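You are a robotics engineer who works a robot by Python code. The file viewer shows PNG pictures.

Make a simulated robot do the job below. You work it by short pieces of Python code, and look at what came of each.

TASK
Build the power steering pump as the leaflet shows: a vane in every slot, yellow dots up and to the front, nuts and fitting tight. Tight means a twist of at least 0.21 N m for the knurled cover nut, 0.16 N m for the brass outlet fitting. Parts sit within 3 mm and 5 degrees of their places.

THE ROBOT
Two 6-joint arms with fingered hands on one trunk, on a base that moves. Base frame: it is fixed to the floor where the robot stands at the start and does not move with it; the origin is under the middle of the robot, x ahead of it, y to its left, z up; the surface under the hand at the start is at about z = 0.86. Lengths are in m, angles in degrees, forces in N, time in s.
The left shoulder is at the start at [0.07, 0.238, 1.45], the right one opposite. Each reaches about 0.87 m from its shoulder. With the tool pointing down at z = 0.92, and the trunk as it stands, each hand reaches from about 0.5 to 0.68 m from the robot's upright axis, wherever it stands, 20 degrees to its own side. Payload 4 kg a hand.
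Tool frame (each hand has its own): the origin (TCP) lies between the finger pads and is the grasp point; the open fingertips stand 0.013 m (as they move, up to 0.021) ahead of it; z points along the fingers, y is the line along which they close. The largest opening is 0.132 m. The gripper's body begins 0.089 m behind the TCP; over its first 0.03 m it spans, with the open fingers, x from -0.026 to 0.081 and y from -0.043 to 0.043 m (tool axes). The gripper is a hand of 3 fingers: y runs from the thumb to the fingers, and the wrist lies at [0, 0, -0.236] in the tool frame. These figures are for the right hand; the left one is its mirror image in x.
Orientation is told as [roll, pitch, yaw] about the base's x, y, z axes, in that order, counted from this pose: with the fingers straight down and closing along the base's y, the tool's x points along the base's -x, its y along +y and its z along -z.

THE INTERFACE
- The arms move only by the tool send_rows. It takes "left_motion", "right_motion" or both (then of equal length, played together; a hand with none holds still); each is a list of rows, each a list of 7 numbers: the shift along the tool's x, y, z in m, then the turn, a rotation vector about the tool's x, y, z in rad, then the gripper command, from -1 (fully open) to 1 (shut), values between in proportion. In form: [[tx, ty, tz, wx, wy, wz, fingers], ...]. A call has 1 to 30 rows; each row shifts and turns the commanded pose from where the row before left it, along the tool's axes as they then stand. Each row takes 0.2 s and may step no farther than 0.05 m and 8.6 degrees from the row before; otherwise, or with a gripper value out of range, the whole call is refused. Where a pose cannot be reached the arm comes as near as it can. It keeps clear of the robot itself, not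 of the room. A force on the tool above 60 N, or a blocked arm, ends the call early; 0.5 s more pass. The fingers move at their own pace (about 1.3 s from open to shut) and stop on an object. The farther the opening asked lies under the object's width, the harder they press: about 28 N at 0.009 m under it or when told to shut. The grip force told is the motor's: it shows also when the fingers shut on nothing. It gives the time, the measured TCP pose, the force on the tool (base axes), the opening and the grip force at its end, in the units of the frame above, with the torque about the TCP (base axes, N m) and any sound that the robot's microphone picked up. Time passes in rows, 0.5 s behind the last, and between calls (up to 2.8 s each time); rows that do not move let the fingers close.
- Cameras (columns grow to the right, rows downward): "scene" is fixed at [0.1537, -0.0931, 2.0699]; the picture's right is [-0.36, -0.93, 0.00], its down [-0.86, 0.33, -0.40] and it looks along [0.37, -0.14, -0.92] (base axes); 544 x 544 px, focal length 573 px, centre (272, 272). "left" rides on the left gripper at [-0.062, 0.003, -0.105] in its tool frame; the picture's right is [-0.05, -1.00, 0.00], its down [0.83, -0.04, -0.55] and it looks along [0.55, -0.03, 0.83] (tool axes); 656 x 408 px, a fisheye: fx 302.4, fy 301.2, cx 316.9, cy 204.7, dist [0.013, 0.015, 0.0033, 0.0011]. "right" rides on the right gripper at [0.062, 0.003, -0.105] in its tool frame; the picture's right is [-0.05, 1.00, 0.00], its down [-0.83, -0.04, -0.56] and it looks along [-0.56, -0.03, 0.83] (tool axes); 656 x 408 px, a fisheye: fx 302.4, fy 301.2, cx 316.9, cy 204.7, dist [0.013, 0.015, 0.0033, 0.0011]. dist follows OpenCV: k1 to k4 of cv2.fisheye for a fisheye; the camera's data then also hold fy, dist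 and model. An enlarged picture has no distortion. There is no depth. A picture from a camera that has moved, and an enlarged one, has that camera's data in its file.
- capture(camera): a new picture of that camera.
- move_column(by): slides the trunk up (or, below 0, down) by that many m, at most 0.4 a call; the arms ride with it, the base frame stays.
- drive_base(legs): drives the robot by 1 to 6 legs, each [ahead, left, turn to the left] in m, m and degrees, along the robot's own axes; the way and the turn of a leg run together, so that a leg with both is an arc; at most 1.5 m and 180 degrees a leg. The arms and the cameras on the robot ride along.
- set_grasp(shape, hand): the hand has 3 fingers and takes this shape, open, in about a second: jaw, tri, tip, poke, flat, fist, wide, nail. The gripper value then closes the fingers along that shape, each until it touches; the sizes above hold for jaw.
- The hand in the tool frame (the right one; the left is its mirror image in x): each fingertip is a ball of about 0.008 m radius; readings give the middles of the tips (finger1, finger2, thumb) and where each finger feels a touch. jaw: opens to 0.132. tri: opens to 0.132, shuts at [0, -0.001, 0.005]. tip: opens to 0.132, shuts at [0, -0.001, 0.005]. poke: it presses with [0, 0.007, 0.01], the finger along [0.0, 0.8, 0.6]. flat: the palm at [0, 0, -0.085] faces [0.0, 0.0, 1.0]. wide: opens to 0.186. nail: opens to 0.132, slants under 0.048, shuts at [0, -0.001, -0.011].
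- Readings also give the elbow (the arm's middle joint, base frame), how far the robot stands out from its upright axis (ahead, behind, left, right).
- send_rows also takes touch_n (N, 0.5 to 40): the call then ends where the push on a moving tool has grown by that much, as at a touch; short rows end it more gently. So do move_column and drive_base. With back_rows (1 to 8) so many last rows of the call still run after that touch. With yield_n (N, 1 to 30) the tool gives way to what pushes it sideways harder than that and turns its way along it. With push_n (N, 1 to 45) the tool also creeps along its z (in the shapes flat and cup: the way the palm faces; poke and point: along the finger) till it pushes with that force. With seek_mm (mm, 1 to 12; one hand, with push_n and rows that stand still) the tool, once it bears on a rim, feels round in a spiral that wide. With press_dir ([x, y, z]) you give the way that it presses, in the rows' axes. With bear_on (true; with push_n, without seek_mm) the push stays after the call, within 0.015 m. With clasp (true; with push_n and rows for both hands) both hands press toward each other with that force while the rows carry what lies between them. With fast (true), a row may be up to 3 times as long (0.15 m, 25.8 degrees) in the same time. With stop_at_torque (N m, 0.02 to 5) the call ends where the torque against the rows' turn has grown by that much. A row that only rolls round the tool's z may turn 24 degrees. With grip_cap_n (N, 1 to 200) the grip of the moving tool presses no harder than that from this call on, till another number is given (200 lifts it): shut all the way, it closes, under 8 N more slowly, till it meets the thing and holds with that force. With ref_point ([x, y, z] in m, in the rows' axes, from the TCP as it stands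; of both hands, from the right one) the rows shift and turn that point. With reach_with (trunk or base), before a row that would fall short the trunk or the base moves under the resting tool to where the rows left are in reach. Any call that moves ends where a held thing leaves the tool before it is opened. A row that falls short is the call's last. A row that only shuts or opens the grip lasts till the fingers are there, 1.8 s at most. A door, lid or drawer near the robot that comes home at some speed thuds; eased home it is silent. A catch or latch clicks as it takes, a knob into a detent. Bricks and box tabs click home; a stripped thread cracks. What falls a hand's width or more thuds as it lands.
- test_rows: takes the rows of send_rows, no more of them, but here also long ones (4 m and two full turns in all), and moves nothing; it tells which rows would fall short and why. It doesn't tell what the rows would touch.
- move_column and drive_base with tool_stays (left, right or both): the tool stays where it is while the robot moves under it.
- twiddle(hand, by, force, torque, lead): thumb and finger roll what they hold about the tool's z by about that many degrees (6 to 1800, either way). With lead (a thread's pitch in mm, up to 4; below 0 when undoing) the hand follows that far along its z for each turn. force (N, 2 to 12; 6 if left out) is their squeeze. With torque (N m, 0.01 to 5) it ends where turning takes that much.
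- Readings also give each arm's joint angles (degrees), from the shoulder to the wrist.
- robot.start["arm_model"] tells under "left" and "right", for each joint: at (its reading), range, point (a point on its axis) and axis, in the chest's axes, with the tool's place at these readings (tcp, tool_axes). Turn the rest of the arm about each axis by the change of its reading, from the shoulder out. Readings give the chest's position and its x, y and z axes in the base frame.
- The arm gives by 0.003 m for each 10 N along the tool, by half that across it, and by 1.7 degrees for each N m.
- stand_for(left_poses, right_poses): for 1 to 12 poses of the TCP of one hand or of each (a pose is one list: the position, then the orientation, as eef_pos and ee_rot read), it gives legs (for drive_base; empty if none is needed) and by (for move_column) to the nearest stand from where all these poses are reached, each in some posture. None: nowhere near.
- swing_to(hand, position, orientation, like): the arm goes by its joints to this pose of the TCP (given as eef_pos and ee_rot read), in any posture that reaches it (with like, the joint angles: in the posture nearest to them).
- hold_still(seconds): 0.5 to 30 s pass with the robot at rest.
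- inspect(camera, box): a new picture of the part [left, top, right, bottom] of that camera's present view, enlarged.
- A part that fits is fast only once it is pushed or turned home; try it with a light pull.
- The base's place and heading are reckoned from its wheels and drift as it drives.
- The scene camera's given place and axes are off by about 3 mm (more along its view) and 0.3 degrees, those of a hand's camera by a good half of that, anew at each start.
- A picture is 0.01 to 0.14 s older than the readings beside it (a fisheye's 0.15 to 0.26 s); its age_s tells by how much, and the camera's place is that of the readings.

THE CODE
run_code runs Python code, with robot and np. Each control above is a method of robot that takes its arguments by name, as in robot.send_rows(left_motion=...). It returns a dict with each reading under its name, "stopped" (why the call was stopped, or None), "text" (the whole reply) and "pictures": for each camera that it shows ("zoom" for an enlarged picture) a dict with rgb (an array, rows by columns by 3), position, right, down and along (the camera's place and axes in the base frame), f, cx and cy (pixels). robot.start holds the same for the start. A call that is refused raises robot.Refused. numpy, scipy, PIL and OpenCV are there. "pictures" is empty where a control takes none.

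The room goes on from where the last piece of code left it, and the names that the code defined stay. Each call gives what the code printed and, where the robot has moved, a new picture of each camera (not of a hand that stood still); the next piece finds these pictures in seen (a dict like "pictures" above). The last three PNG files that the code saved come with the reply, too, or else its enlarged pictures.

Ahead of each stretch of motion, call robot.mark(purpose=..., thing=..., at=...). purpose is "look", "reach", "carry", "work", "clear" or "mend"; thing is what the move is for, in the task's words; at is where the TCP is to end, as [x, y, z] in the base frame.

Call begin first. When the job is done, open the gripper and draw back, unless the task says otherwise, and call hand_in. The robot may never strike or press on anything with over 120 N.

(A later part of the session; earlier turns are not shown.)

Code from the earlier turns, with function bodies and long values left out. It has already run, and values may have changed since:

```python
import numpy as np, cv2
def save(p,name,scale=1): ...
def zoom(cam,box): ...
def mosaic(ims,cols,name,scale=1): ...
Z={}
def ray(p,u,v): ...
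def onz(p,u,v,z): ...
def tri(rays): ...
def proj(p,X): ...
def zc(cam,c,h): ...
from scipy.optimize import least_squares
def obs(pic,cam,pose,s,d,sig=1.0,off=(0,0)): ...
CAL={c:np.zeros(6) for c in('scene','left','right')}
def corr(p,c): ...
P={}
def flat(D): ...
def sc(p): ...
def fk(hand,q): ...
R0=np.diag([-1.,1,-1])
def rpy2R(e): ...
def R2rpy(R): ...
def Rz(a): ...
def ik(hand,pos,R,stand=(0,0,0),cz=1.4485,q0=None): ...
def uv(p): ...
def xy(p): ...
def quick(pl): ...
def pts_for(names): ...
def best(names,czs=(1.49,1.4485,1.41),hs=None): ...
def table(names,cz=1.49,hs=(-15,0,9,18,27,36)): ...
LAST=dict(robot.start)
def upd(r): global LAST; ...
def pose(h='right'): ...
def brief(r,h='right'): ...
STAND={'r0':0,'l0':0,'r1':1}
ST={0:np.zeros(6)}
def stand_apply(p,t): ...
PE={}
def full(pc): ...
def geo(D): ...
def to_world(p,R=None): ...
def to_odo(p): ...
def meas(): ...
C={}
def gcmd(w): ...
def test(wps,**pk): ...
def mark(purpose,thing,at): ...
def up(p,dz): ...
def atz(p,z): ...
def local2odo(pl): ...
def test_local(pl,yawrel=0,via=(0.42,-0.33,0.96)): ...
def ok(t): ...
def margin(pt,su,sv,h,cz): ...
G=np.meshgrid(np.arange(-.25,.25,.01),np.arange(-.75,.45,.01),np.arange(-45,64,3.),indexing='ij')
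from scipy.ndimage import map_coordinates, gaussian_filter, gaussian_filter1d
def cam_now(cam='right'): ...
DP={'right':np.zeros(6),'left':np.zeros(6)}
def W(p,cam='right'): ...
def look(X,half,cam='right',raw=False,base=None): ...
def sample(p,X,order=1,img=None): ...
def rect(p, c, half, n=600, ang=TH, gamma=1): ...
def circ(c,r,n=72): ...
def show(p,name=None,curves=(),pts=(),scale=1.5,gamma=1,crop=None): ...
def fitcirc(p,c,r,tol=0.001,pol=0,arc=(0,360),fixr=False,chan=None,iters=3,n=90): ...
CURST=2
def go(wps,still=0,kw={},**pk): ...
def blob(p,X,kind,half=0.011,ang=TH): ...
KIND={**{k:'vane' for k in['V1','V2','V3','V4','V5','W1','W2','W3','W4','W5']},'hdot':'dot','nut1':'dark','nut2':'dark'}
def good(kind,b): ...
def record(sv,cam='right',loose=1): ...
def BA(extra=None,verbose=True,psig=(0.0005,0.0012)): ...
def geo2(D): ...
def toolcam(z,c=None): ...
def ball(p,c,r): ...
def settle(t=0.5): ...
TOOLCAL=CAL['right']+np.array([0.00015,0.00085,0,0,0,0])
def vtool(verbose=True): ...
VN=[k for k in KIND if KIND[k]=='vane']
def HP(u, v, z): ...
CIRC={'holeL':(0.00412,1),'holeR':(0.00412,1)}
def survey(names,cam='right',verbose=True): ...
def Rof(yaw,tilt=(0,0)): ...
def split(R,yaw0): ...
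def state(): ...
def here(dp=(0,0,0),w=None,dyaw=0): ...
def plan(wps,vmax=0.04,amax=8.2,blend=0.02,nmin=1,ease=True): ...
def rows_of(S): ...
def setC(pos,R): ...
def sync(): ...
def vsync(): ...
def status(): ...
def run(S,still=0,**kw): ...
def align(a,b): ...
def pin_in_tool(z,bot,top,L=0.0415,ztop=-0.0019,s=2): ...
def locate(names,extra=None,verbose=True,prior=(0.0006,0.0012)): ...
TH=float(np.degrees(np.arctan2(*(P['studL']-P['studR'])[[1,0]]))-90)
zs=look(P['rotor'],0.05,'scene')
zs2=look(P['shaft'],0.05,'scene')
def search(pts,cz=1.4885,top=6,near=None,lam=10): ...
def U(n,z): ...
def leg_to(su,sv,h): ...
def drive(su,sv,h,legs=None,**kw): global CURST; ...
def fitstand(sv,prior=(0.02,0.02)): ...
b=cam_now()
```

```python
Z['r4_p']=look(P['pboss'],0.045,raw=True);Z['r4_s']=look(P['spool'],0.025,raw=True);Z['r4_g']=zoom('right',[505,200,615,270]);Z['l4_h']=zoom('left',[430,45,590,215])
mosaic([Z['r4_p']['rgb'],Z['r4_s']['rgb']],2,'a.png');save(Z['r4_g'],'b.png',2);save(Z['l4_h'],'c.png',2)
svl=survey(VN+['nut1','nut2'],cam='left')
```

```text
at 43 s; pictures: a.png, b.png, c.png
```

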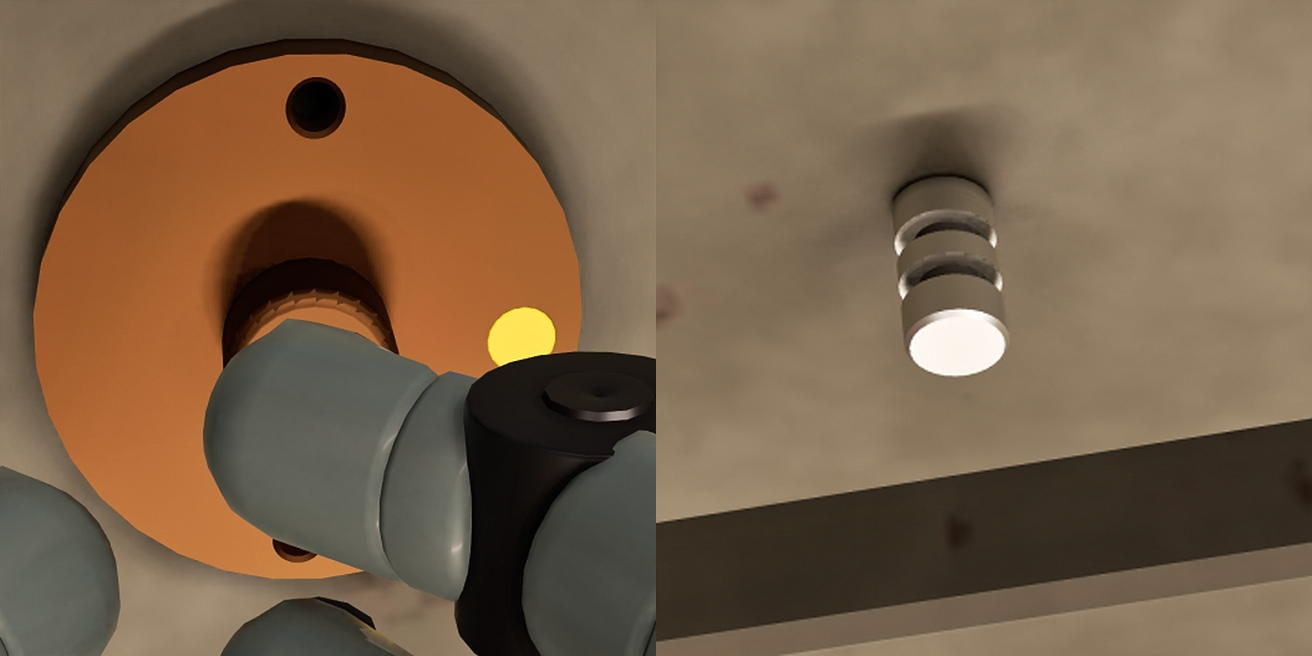

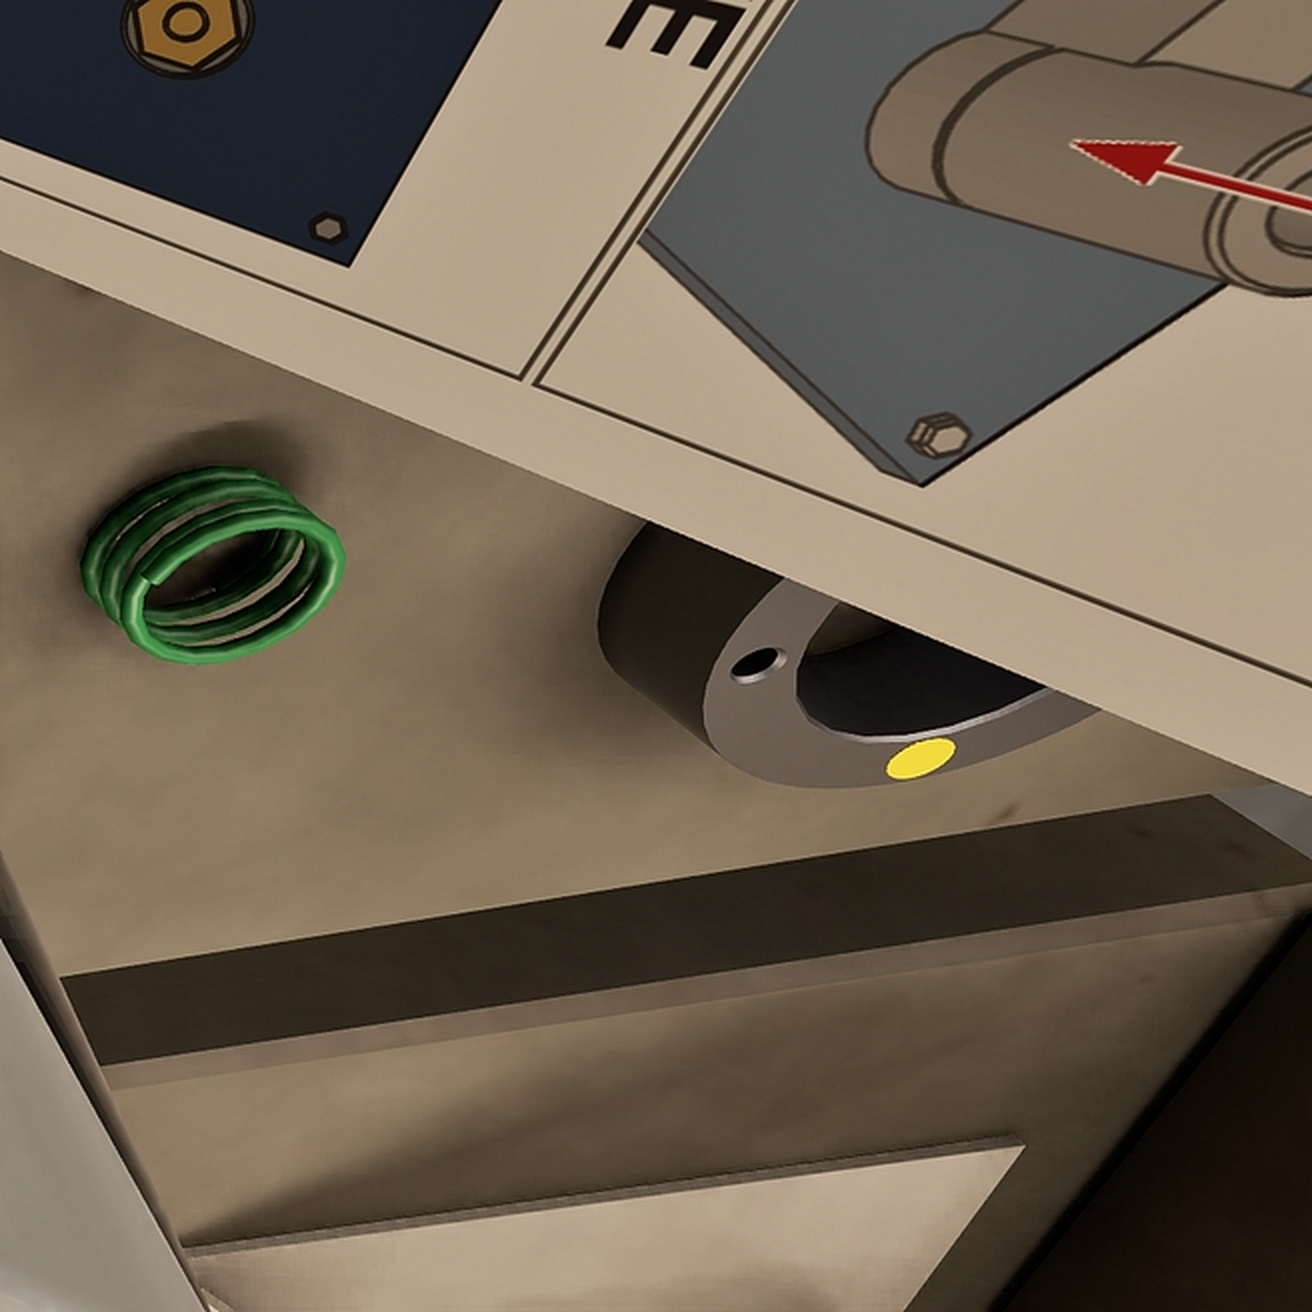

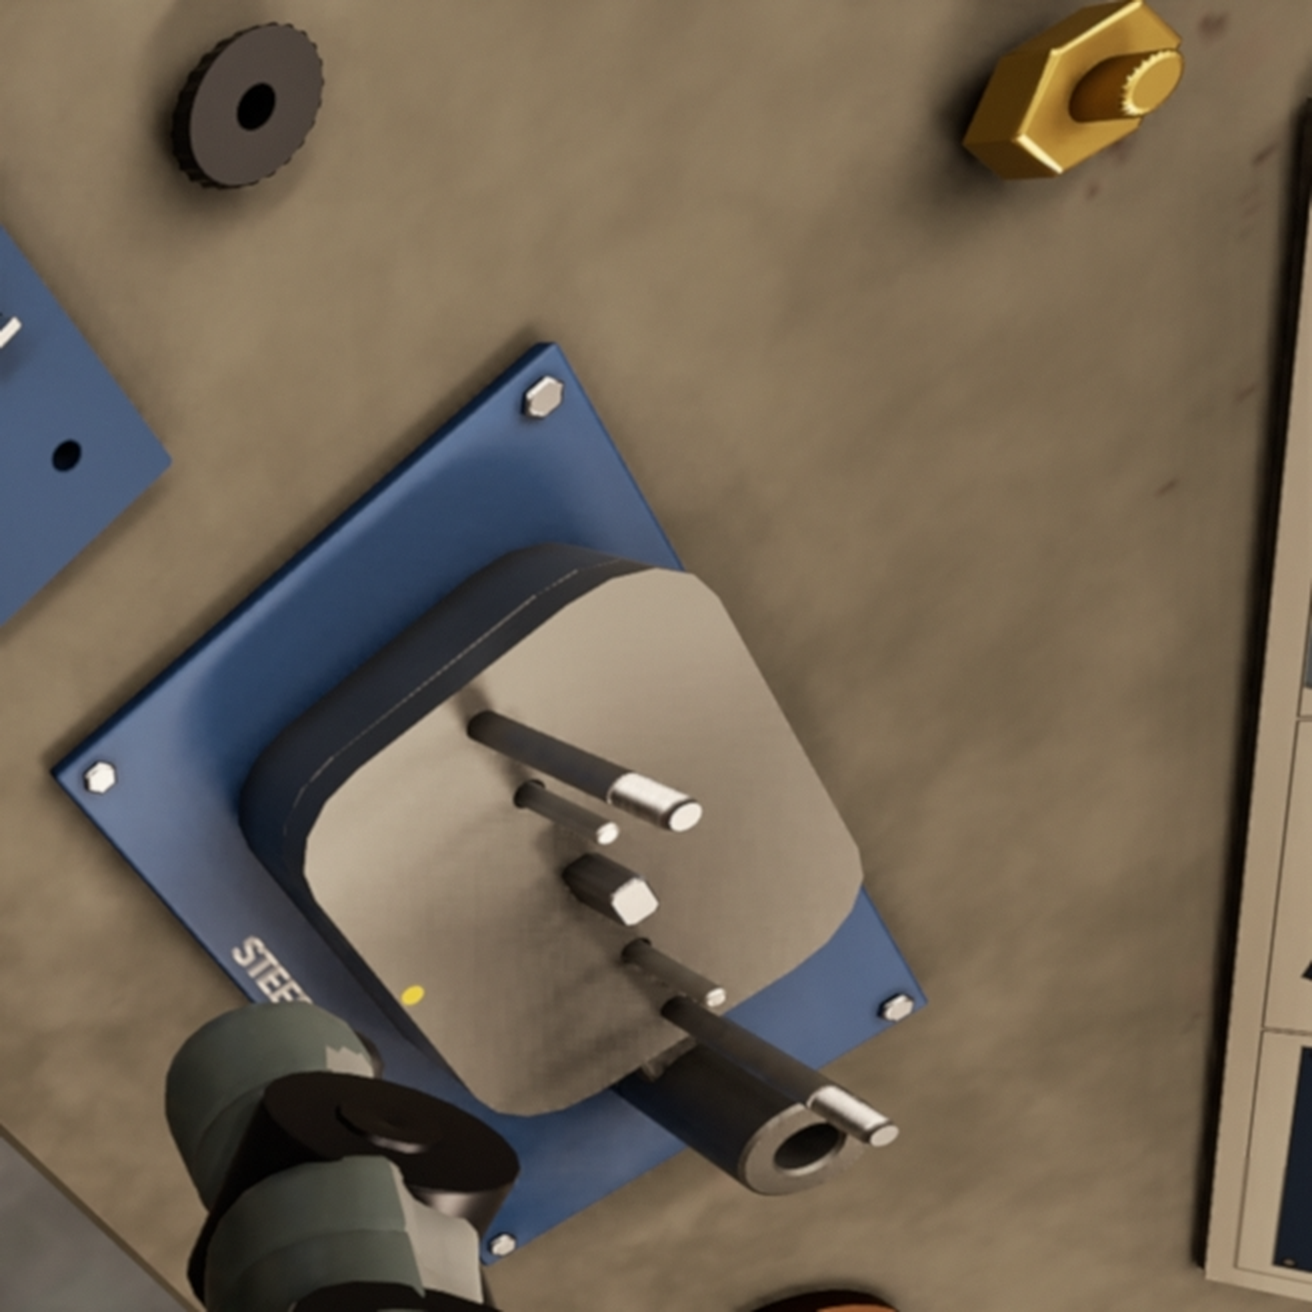

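```python
STAND['r4']=STAND['l4']=CURST
obs('r4_p','right','r4',1,dict(ph1=(316,107),pdot=(521,339),ph2=(298,538)))
obs('r4_s','right','r4',1,dict(spool=(957-656,347)))
obs('r4_g','right','r4',2,dict(rdot=(921,759),rh1=(758,665),green=(234,589)))
obs('ring','scene','s',1,dict(rdot=(245,630),rh1=(235,729),green=(297,927)),off=(0,544))
obs('l4_h','left','l4',2,dict(nut1=(256,106),fit=(1153,82),bFL=(546,398),bNL=(101,777),bFR=(899,1009),bNR=(503,1246),studL=(685,815),studR=(882,1134),shaft=(635,901),hdot=(413,995),pinL=(607,833),pinR=(716,997)))
Z['s4_h']=look(P['shaft'],0.08,'scene',raw=True)
s,SD=BA(geo2);DP['right']=PE['r4'];sync()
for k in['rdot','rh1','green','rotor','red','spool','pboss','pdot','ph1','ph2']: print(k,P[k])
yaw=-76.75+8
tg=atz(P['rotor'],0.8775)
mark('reach','rotor',tg)
go([(atz(tg+[-0.05,0.03,0],0.96),yaw-3,0.07),(atz(tg,0.93),yaw,0.072),(atz(tg,0.912),)],still=2)
zr=look(P['rotor'],0.035);mosaic([rect(zr,P['rotor'],0.032,640,ang=yaw+90,gamma=.6),zr['rgb']],2,'a.png')
show(W(Z['s4_h'],'scene'),'b.png',[circ(atz(P[k],.9361),.002) for k in('holeL','holeR')],scale=2);
```

```text
scene [ 1.05  0.56  0.14 -1.73  4.5  -0.59] sd [1.83 1.94 1.53 1.58 1.48 1.46]
left [-1.49 -0.44  0.09 -0.04 -0.42  2.08] sd [0.78 0.87 1.   1.44 1.27 1.45]
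right [ 1.45  0.07 -0.56 -2.4   1.53  0.36] sd [0.35 0.63 0.88 0.91 1.13 1.29]
l0 [-0.26 -0.06  0.14  0.24 -0.13  0.46]
l4 [ 0.   -0.02 -0.13 -0.25  0.04  0.02]
p11 [-0.1  -0.24 -0.01 -0.83 -0.83 -0.3 ]
p12 [ 0.25  0.31 -0.3   0.25  0.69 -0.02]
p13 [ 0.4  -0.17  0.32  0.31  0.21  0.35]
r0 [-0.24  0.18 -0.12 -0.56 -0.03  0.16]
r1 [-0.65  0.06 -0.31 -0.46  1.05  0.6 ]
r2 [ 3.88 -1.75 -0.08  0.89  0.58  0.64]
r4 [-0.05 -0.01  0.13  0.35  0.02 -0.29]
stand 1 [ 3.45  3.97  0.01  0.07  0.03 10.21]
stand 2 [ 1.65  6.1  -0.02 -0.19 -0.11 12.07]
stand 3 [-1.38  9.56 -0.01  0.06  0.07 23.29]
s 0.64 []; r0 0.74 []; l0 0.58 []; r1 0.74 []; r2 0.73 []; p11 0.30 []; p12 0.56 []; p13 0.20 []; r4 0.22 []; l4 0.43 []; 
rdot [ 0.8856 -0.6771  0.8798]
rh1 [ 0.8421 -0.652   0.8797]
green [ 0.751  -0.6382  0.8711]
rotor [ 0.67   -0.6955  0.8797]
red [ 0.5907 -0.6083  0.8746]
spool [ 0.5265 -0.7473  0.884 ]
pboss [ 0.5104 -0.5195  0.8823]
pdot [ 0.5429 -0.5204  0.8682]
ph1 [ 0.5113 -0.4846  0.8682]
ph2 [ 0.5085 -0.5535  0.8682]
t 46.0 stop: None | pos [0.6609, -0.7112, 0.9115] rot [-0.2, 0.2, -69.9] F [-0.1, 0.7, 0.0] T [0.01, 0.0, -0.04] w 0.0716 gf 0.1 q [-5.8, 53.7, 0.0, 54.3, 62.6, -64.8, -0.6]
    right joints allow a turn about the tool's z of: [170.0, -170.0]
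    meanF [0.19, 0.0, -0.19]
   world [ 0.6714 -0.6966  0.9114] yaw -68.57 tilt [0.12 0.26] | meas-cmd mm [ 1.36 -1.07 -0.56] dyaw 0.18 dtilt [0.12 0.06]
at 46 s; pictures: scene, right, a.png, b.png
```

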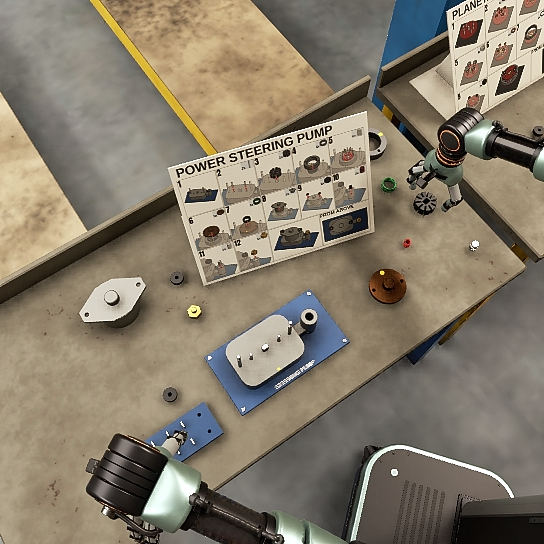

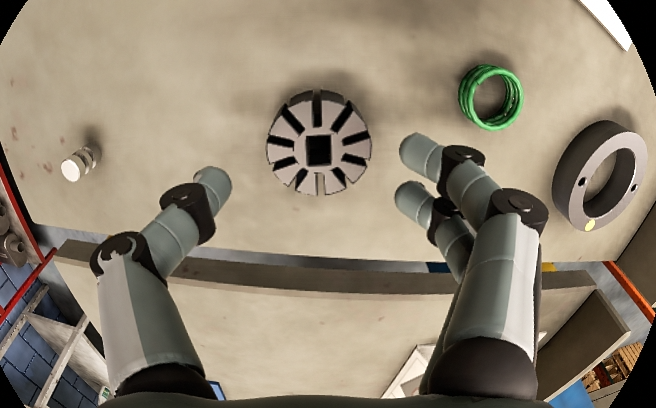

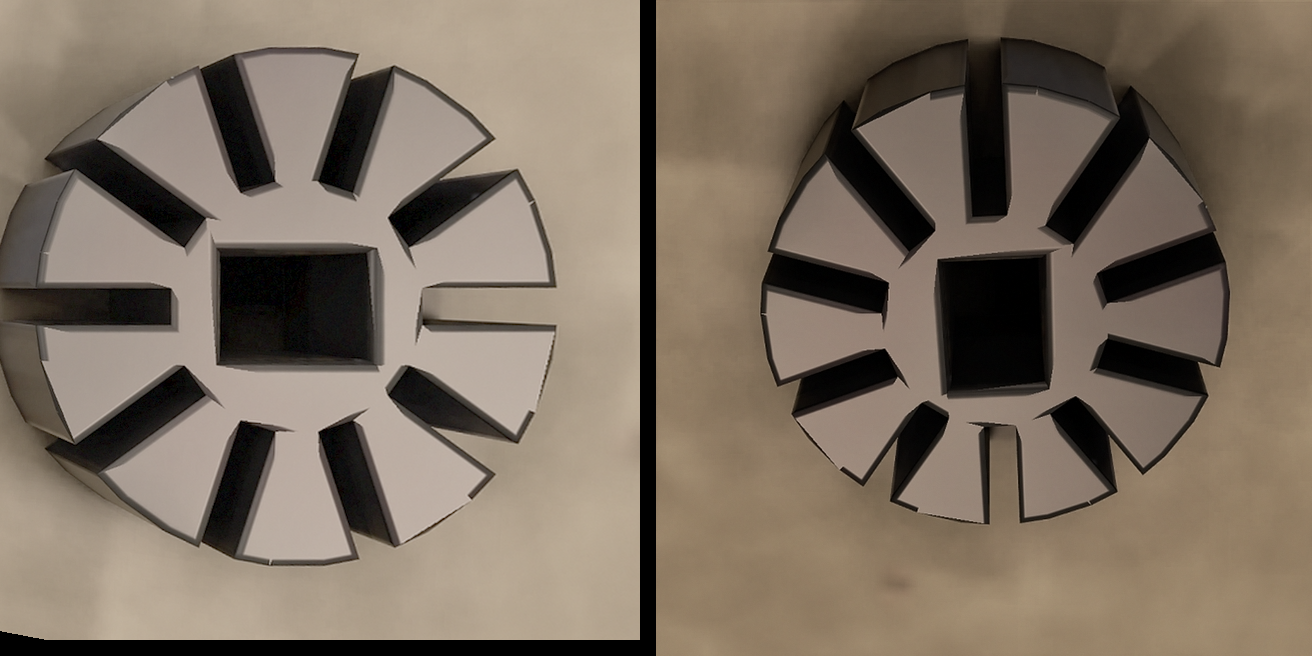

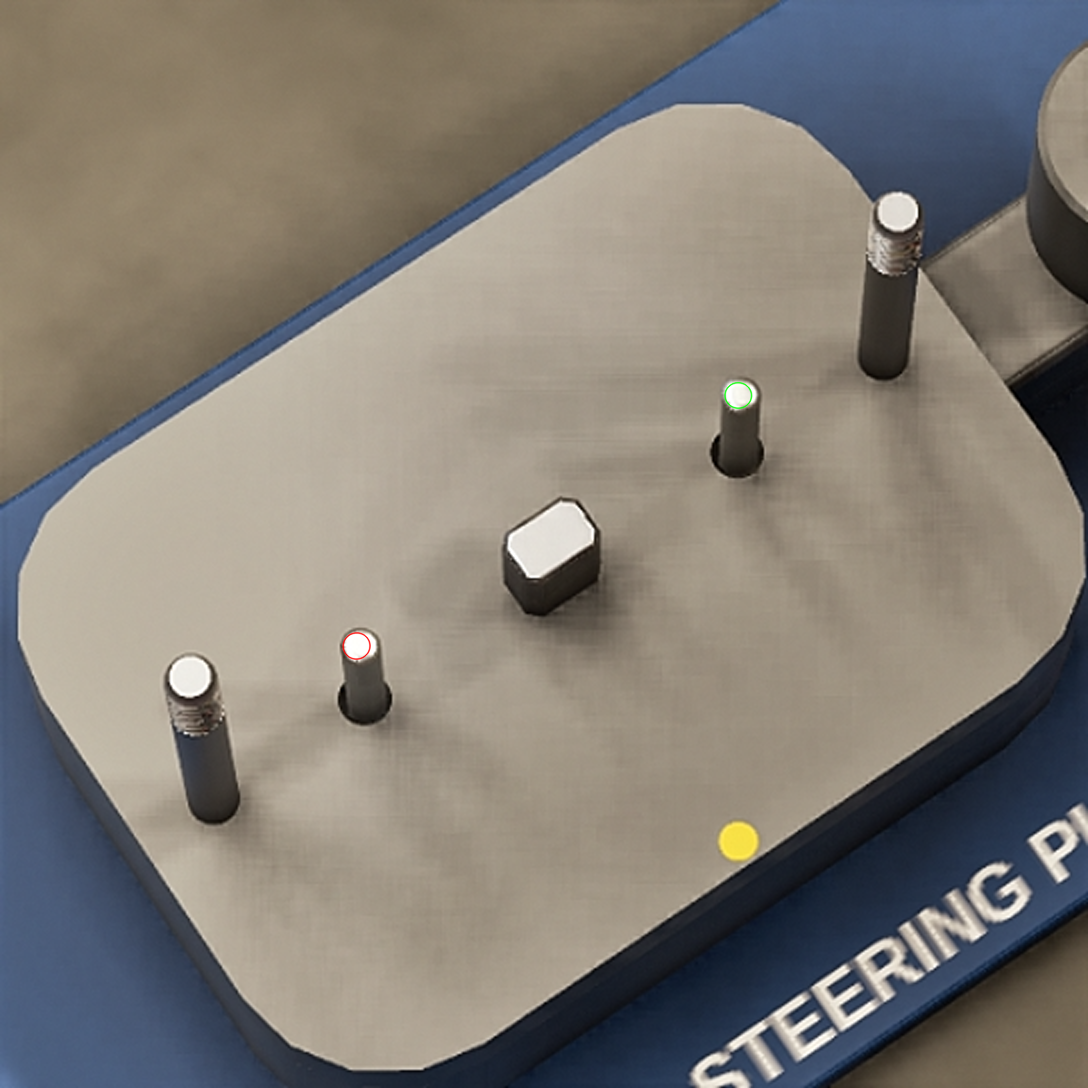

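```python
def fit_edges(p,E,N,c,ang,tol=0.0012,free='xya',iters=4,pol=1,chan=None,ret=False,minw=0.25):
    # E (n,3) model points, N (n,3) normals (pol=1: brighter along N); pose: centre c, angle about z
    x=np.r_[c,ang].astype(float);g=p['rgb'].astype(float)@(np.array(chan) if chan is not None else np.ones(3)/3)
    idx=['xyza'.index(k) for k in free];sc_=np.array([1e-3]*3+[1.])
    for it in range(iters):
        R=Rz(x[3]);X=E@R.T+x[:3];D=N@R.T;t=np.linspace(-tol,tol,61)
        I=sample(p,X[:,None]+D[:,None]*t[None,:,None],img=g)
        gd=gaussian_filter1d(I,1.2,axis=1,order=1);gd=np.nan_to_num(np.abs(gd) if np.all(pol==0) else gd*np.reshape(pol,(-1,1)))
        k=gd.argmax(1);wt=gd.max(1);m=(k>0)&(k<60)&(wt>minw*np.percentile(wt,80))
        Y=(X+D*t[k][:,None])[m];ry=Y-p['position']
        def f(y):
            xx=x.copy();xx[idx]=y;R=Rz(xx[3]);X=E[m]@R.T+xx[:3]
            Yz=p['position']+ry*((X[:,2]-p['position'][2])/ry[:,2])[:,None]
            return ((Yz-X)*(N[m]@R.T)).sum(1)
        s=least_squares(f,x[idx],loss='cauchy',f_scale=0.0001 if it else 0.0003,x_scale=sc_[idx]);x[idx]=s.x;tol=max(tol*0.6,0.0003)
    out=(x[:3],x[3],float(np.median(np.abs(s.fun))),float((np.abs(s.fun)<0.00015).sum()/len(E)))
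    return out+((s.fun,m),) if ret else out
def rotor_model(hw=0.00185,dz=-0.0006,slots=range(10),r0=0.0145,r1=0.0245):
    E=[];N=[]
    for k in slots:
        R=Rz(36*k)
        for r_ in np.linspace(r0,r1,10):
            for s_ in(1,-1): E.append(R@[r_,s_*hw,dz]);N.append(R@[0,s_,0])
    return np.array(E),np.array(N)
def rotor_curves(c,ang,hw=0.00185,dz=-0.0006):
    return [np.array([Rz(ang+36*k)@np.array(q) for q in([.026,hw,dz],[.0126,hw,dz],[.0126,-hw,dz],[.026,-hw,dz])])+c for k in range(10)]
c0=P['rotor']+Rz(yaw+90)@np.array([0.0014,0.00225,0])
E,N=rotor_model();f_=fit_edges(zr,E,N,c0,yaw+180,ret=True);print(f_[:4],'mean resid',np.median(f_[4][0]))
rc,ra=f_[:2]
print(fit_edges(zr,E,N,rc,ra,free='xyza'))
show(zr,'a.png',rotor_curves(rc,ra),scale=1.5,gamma=.7)
Z['r5_ring']=zoom('right',[545,110,656,240]);Z['r5_g']=zoom('right',[450,55,530,135]);Z['r5_s']=zoom('right',[50,130,110,190]);Z['r5_ro']=look(P['rotor'],0.035,raw=True)
save(Z['r5_ring'],'b.png',2);mosaic([Z['r5_g']['rgb'],Z['r5_s']['rgb']],2,'c.png')
```

```text
(array([ 0.671 , -0.6927,  0.8797]), np.float64(111.29553445981215), 3.359282784227431e-05, 0.4) mean resid 1.356980885876396e-05
(array([ 0.6653, -0.6784,  0.9158]), np.float64(111.28308576358641), 1.1645911222101037e-05, 0.405)
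at 46 s; pictures: a.png, b.png, c.png
```

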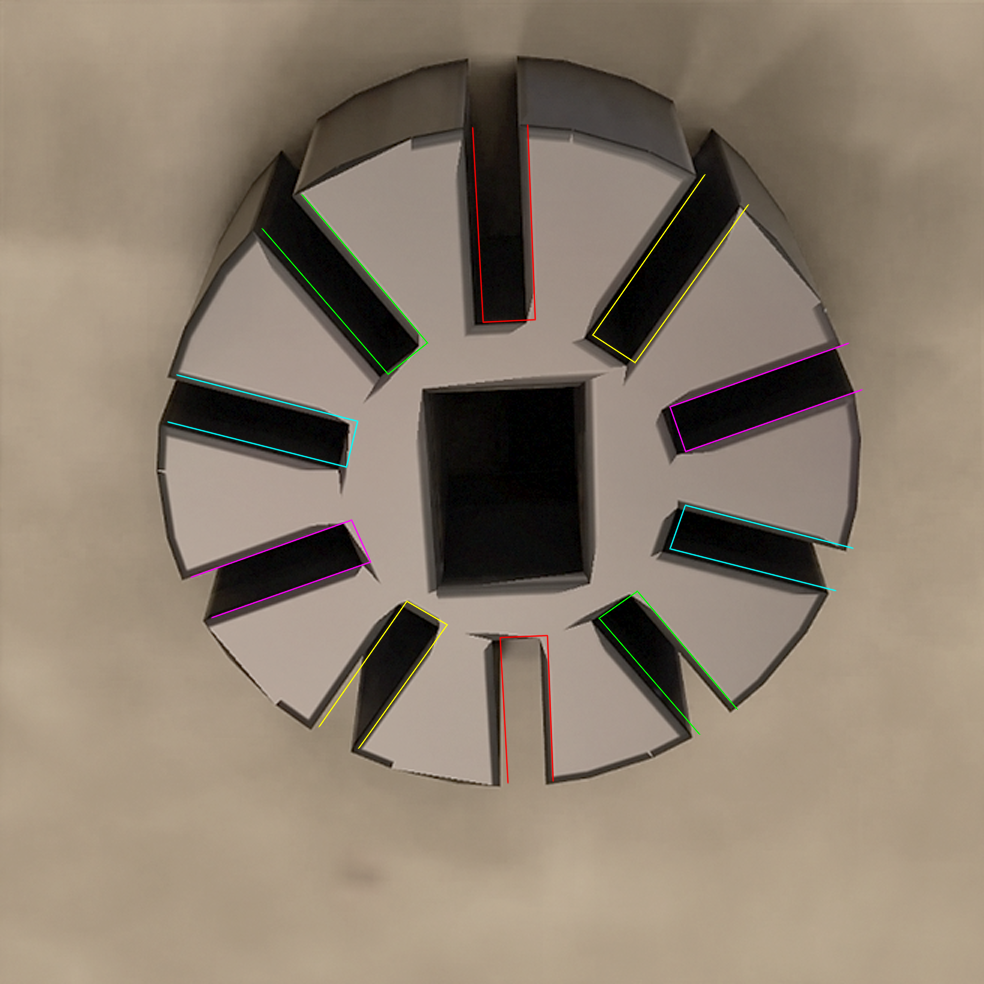

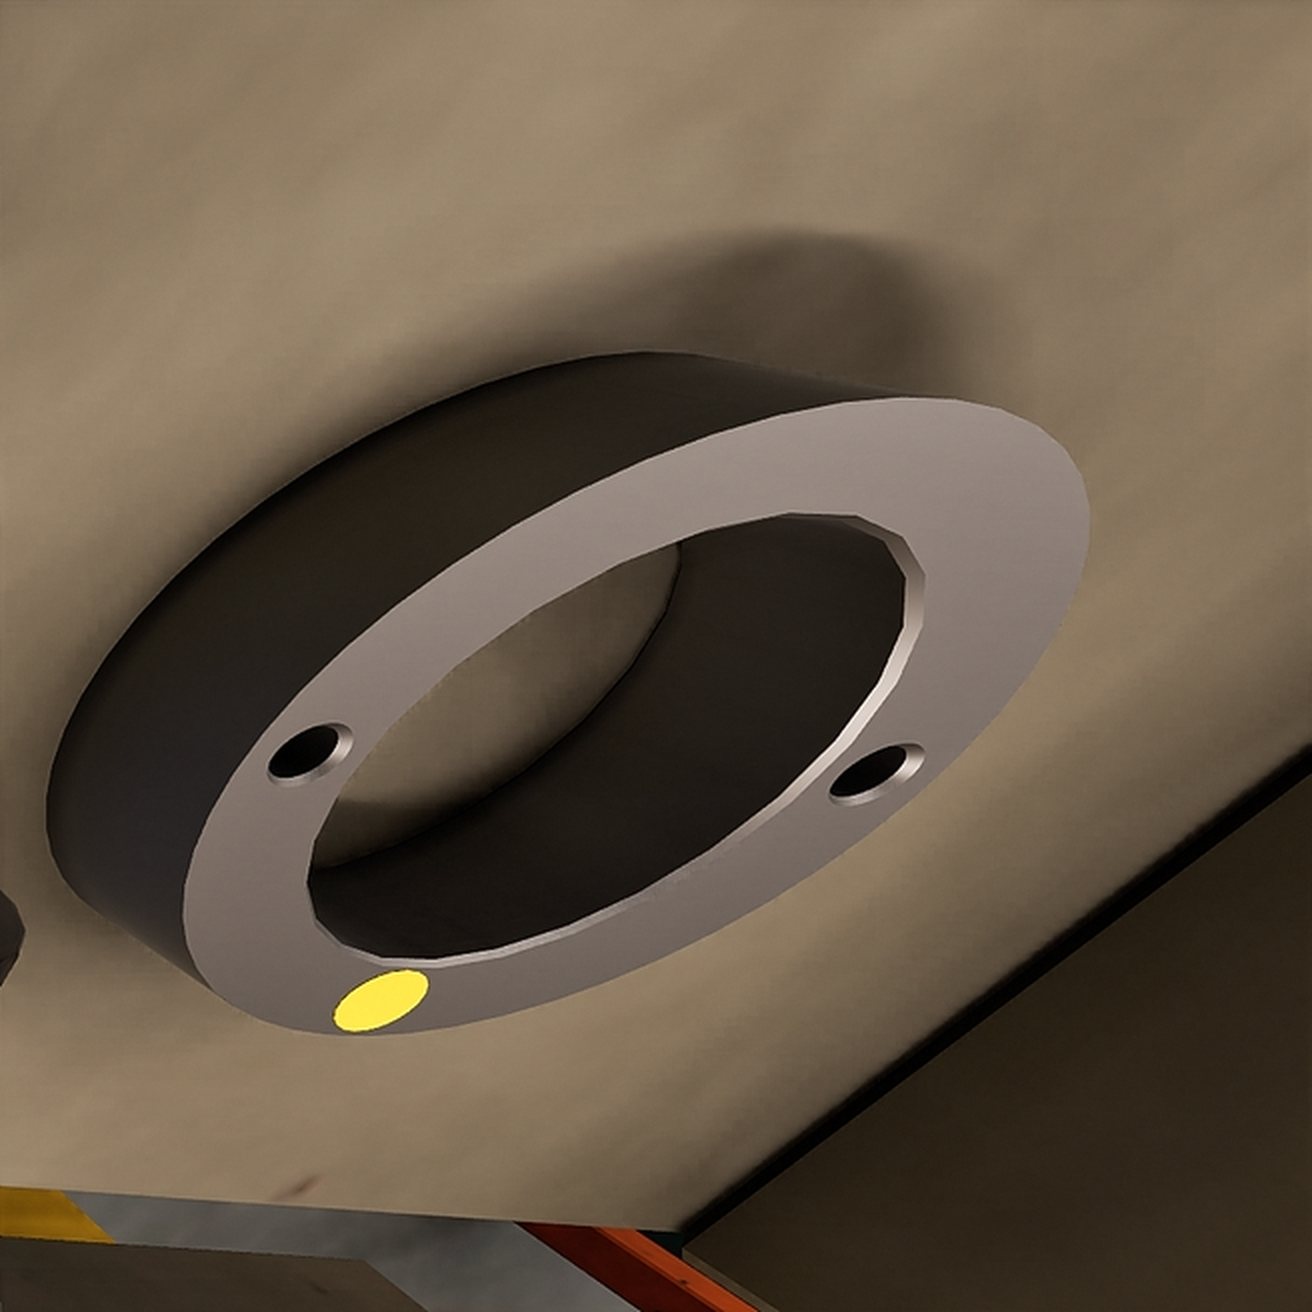

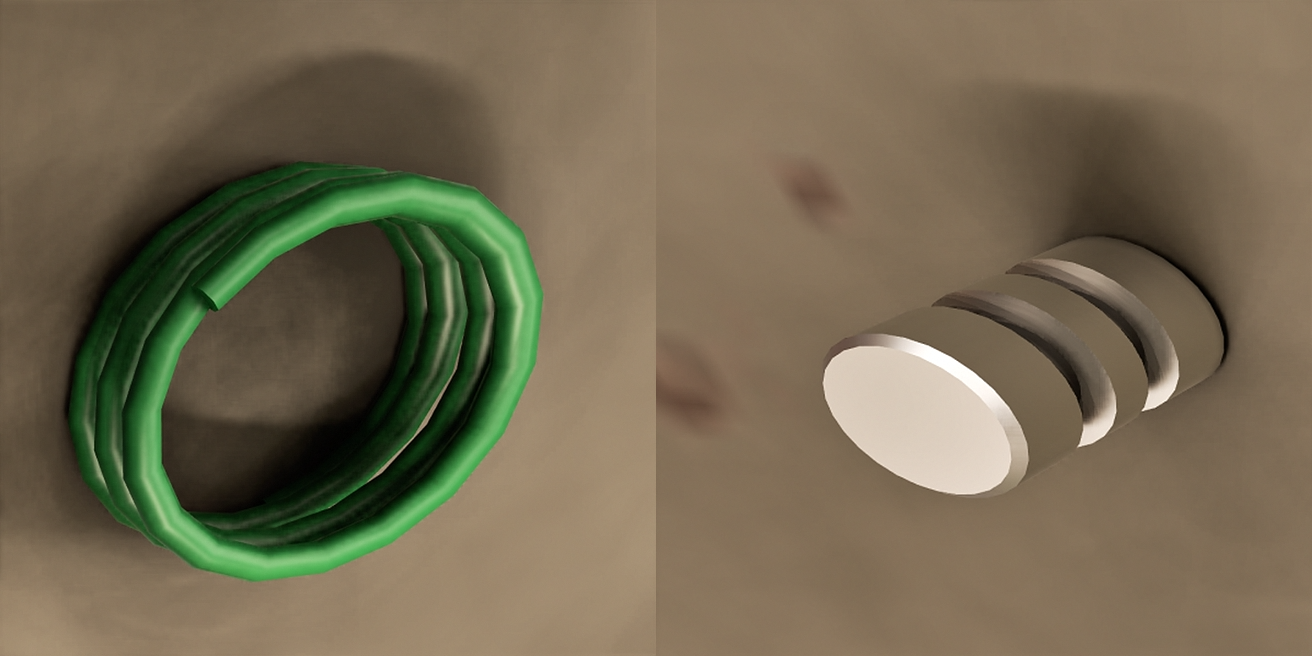

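```python
def logimg(p):
    q=dict(p);q['rgb']=np.log(p['rgb'].astype(float)+6);return q
f_=fit_edges(logimg(zr),E,N,c0,yaw+180,ret=True);print(f_[:4],'mean resid',np.median(f_[4][0]));rc,ra=f_[:2]
show(zr,'a.png',rotor_curves(rc,ra),scale=1.2,gamma=.7)
STAND['r5']=CURST
obs('r5_ring','right','r5',2,dict(rdot=(381,1001),rh1=(310,755),rh2=(877,774)),sig=1.5)
obs('r5_s','right','r5',1,dict(spool=(915-656,420)),sig=2)
obs('r5_g','right','r5',1,dict(green=(335,375)),sig=4)
obs('r5_ro','right','r5',1,dict(rotor=proj(zr,rc)))
s,SD=BA(geo2,verbose=False);DP['right']=PE['r5'];print(PE['r5']*1000,CAL['right']*1000)
P['rh2']=onz(full('r5_ring'),877/2,774/2,P['rh1'][2]);P['ring']=(P['rh1']+P['rh2'])/2
for k in['rdot','rh1','rh2','ring','green','rotor','spool']: print(k,P[k])
print('ring holes',np.linalg.norm(P['rh1']-P['rh2']),np.degrees(np.arctan2(*(P['rh2']-P['rh1'])[[1,0]])),'dot',np.linalg.norm(P['rdot']-P['ring']),np.degrees(np.arctan2(*(P['rdot']-P['ring'])[[1,0]])))
print('ring outer',fitcirc(full('r5_ring'),P['ring'],0.042,tol=0.002))
pos,R=vsync()
yaw=ra-180
tg=atz(P['rotor'],0.8775)-Rof(yaw)@np.array([0,0.001,0])
go([(up(tg,0.015),yaw,None,(0,0)),(tg,)],vmax=0.015,still=2)
DP['right']=PE['r5']
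zr=look(P['rotor'],0.035);f_=fit_edges(logimg(zr),E,N,P['rotor'],ra);pos,R=vtool();print(f_,'rotor in tool',R.T@(f_[0]-pos)*1000)
```

```text
(array([ 0.6705, -0.6931,  0.8797]), np.float64(111.30199878344258), 2.905332676816828e-05, 0.87) mean resid -2.0819030119920926e-05
[-0.2418  0.4282  0.4525 -0.3686 -0.2409  0.2718] [ 1.1948  0.2013 -0.5511 -2.1412  2.5249 -0.209 ]
rdot [ 0.8838 -0.6748  0.8815]
rh1 [ 0.8407 -0.6502  0.8812]
rh2 [ 0.907  -0.6308  0.8812]
ring [ 0.8738 -0.6405  0.8812]
green [ 0.7479 -0.6347  0.8747]
rotor [ 0.67   -0.6942  0.88  ]
spool [ 0.5266 -0.7459  0.8846]
ring holes 0.06905117945834134 16.287822802972162 dot 0.035751283417942176 -73.8548861806094
ring outer (array([ 0.8739, -0.6407,  0.8812]), np.float64(0.041867031676200636), 5.930664158235177e-05, 0.5666666666666667)
   vision tool [ 0.669  -0.6969  0.9102] [ -0.16   0.25 -68.6 ] vis-cmd mm [-0.98 -1.42 -1.82]
t 47.2 stop: None | pos [0.6593, -0.7081, 0.8788] rot [0.2, 0.0, -70.4] F [0.5, 0.6, 0.6] T [0.01, 0.01, -0.01] w 0.0716 gf 0.1 q [0.7, 48.5, 0.0, 45.1, 57.4, -62.3, -5.2]
    right joints allow a turn about the tool's z of: [170.0, -160.0]
    meanF [0.05, 0.54, -0.24]
   world [ 0.6693 -0.6939  0.8788] yaw -69.11 tilt [ 0.08 -0.19] | meas-cmd mm [0.26 0.67 1.27] dyaw -0.41 dtilt [ 0.08 -0.19]
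   vision tool [ 0.6691 -0.6939  0.8768] [  0.12   0.09 -69.14] vis-cmd mm [ 0.02  0.62 -0.65]
(array([ 0.6694, -0.6937,  0.88  ]), np.float64(111.23347370725239), 5.6633291420408426e-05, 0.86) rotor in tool [ 0.091   0.3931 -3.128 ]
at 47 s; pictures: scene, right, a.png
```

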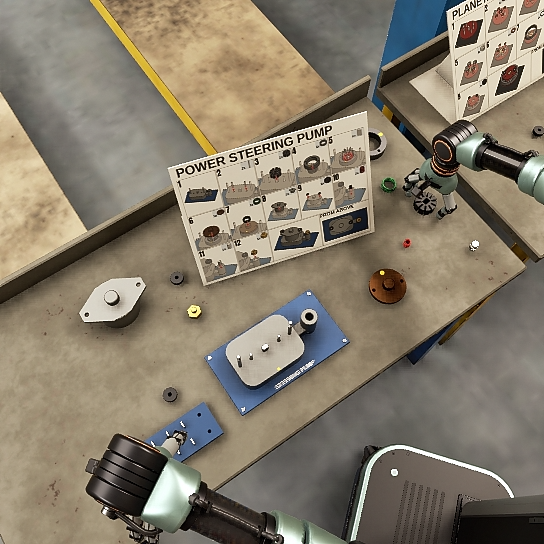

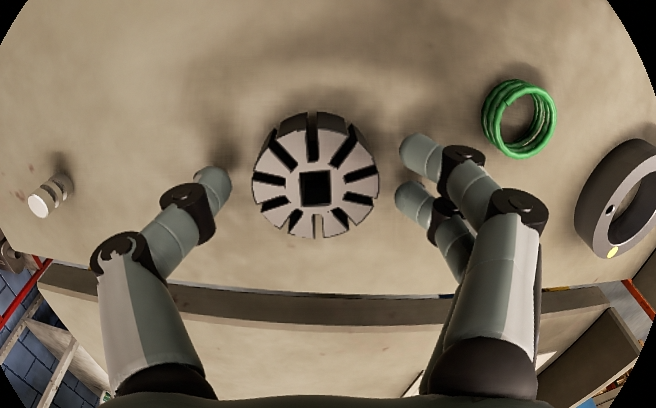

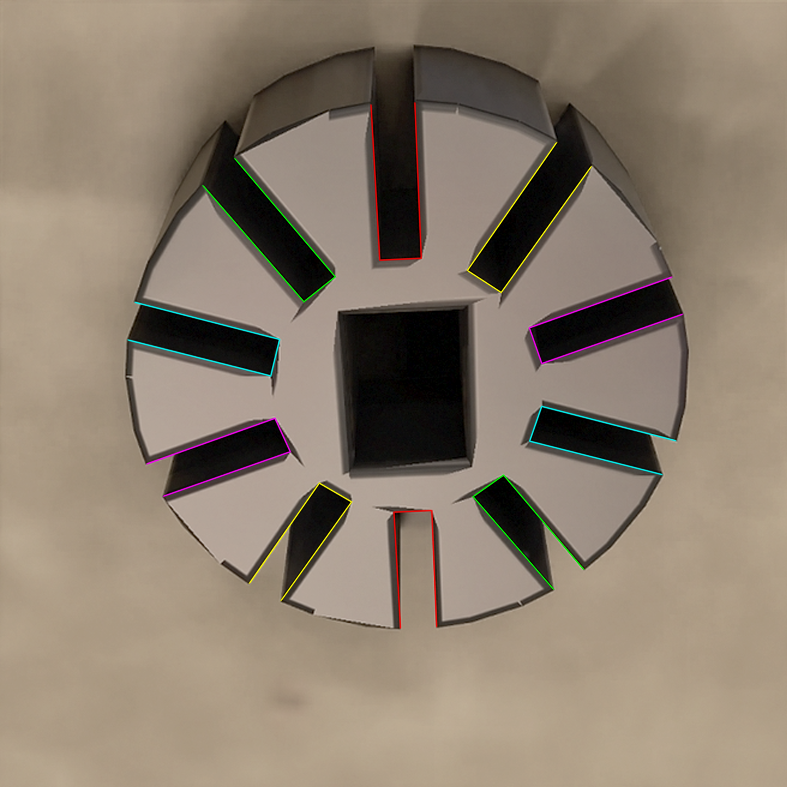

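```python
vsync();zrot=-0.0031
r=run([here(w=0.0)],still=2,grip_cap_n=20)
def ztool(box): return toolcam(zoom('right',box),TOOLCAL)
def flipz(p):  # tool frame turned so that z is up: (x,y,z)->(-x,y,-z)
    q=dict(p)
    for k in('position','right','down','along'): q[k]=R0@p[k]
    return q
zt=flipz(ztool([235,100,400,250]));f1=fit_edges(logimg(zt),E,N,[0,0.001,-zrot],0,tol=0.002,iters=5);print('in hand',f1)
if r['right_grip_width']>0.04 and f1[3]>0.6:
    yaw=TH+90-180-f1[1]
    hov=atz(P['shaft']-Rz(yaw)@f1[0],0.955)
    mark('carry','rotor',atz(hov,0.923))
    go([(up(C['p'],0.06),),(HP(-70,-150,0.99),yaw),(HP(-70,-25,0.99),),(atz(hov,0.975),),(hov,)],still=2,blend=0.03)
    zt=flipz(ztool([235,100,400,250]));f2=fit_edges(logimg(zt),E,N,f1[0],f1[1]);print('in hand',f2)
    show(zt,'a.png',rotor_curves(*f2[:2]),scale=1.5,gamma=.7)
```

```text
vision tool [ 0.6691 -0.6939  0.8768] [  0.12   0.09 -69.14] vis-cmd mm [ 0.02  0.62 -0.65]
t 49.2 stop: None | pos [0.6591, -0.7081, 0.8784] rot [0.2, 0.0, -70.4] F [-1.0, 0.5, -0.4] T [-0.01, 0.01, -0.01] w 0.0439 gf 20.1 q [0.6, 48.4, 0.0, 45.1, 57.4, -62.3, -5.1]
    right_touch: [[0.0105, 0.0256, 0.0053], [-0.0102, 0.024, 0.0053], [-0.0004, -0.0251, 0.0036]]
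    right joints allow a turn about the tool's z of: [170.0, -160.0]
    meanF [-0.12, -0.01, 0.07]
   world [ 0.6691 -0.6939  0.8784] yaw -69.11 tilt [ 0.08 -0.19] | meas-cmd mm [0.05 0.05 1.52] dyaw 0.03 dtilt [-0.05 -0.11]
in hand (array([0.0005, 0.001 , 0.0031]), np.float64(0.341118548982412), 3.272149126804683e-05, 0.86)
t 54.1 stop: None | pos [0.4589, -0.2111, 0.9558] rot [0.0, -0.2, -78.4] F [-0.6, 0.3, -2.9] T [-0.02, 0.01, 0.0] w 0.0437 gf 19.8 q [29.0, -5.1, 0.0, 60.9, -4.7, -89.9, 41.7]
    right_touch: [[0.0097, 0.0257, 0.0055], [-0.0101, 0.025, 0.0045], [0.0006, -0.024, 0.0042]]
    right joints allow a turn about the tool's z of: [130.0, -210.0]
    meanF [0.08, 0.02, -2.62]
   world [ 0.4578 -0.2015  0.9558] yaw -77.11 tilt [-0.19 -0.05] | meas-cmd mm [-2.1   1.25  0.79] dyaw 0.09 dtilt [-0.31  0.04]
in hand (array([0.0001, 0.0011, 0.0031]), np.float64(0.4058639213574012), 5.189312808001578e-05, 0.85)
at 54 s; pictures: scene, right, a.png
```

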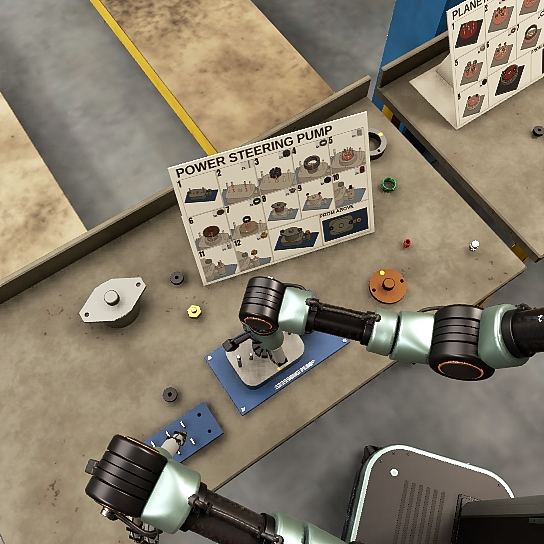

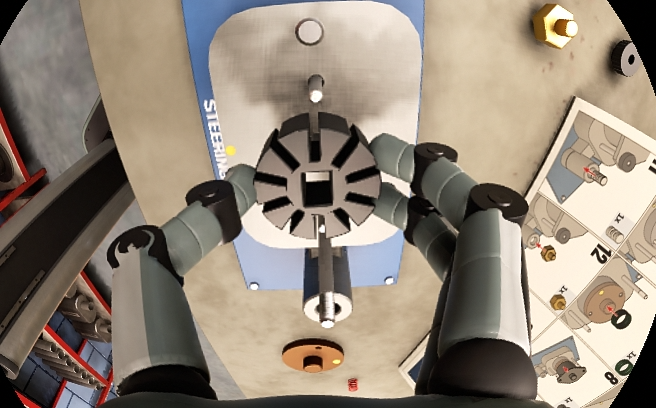

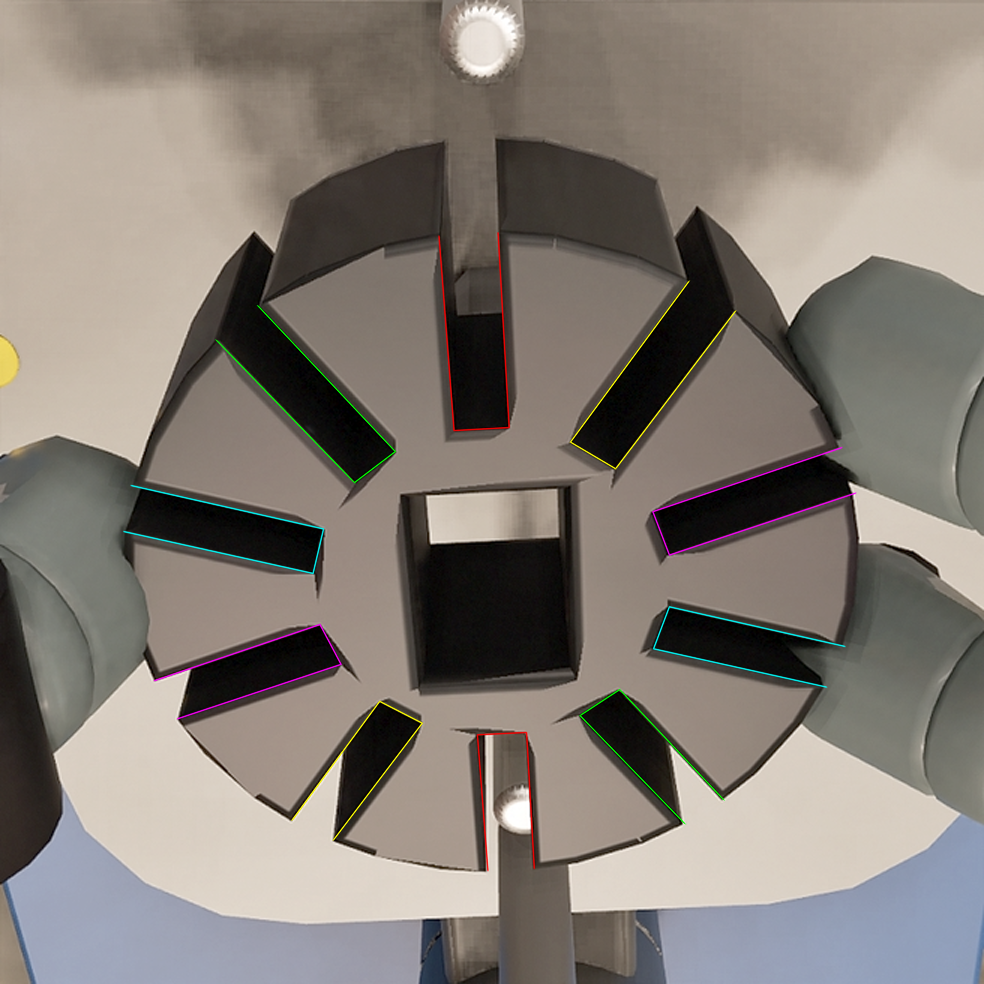

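```python
for k in('studL','studR'): CIRC[k]=(0.00285,0);KIND[k]='circ'
KIND['pdot']='dot'
DP['right']=np.zeros(6)
sv=survey(['hdot','studL','studR','nut2','pdot'])
zs_={k:look(P[k],0.012,raw=True) for k in['studL','studR','bNR','bFR']}
mosaic([show(W(z),None,pts=[P[k]],scale=1) for k,z in zs_.items()],2,'a.png')
```

```text
hdot off [ 0.6  -0.05] dims [5.93 5.94] ang 82.3 
   studL off [ 0.32 -0.53] dims [2.94 1.  ] ang 0.0 
   studR off [0.32 0.3 ] dims [2.94 1.  ] ang 0.0 
   nut2 off [-0.36 -0.35] dims [8.54 8.67] ang 66.5 
   pdot off [0.28 2.18] dims [10.36 10.41] ang 60.8
at 54 s; pictures: a.png
```

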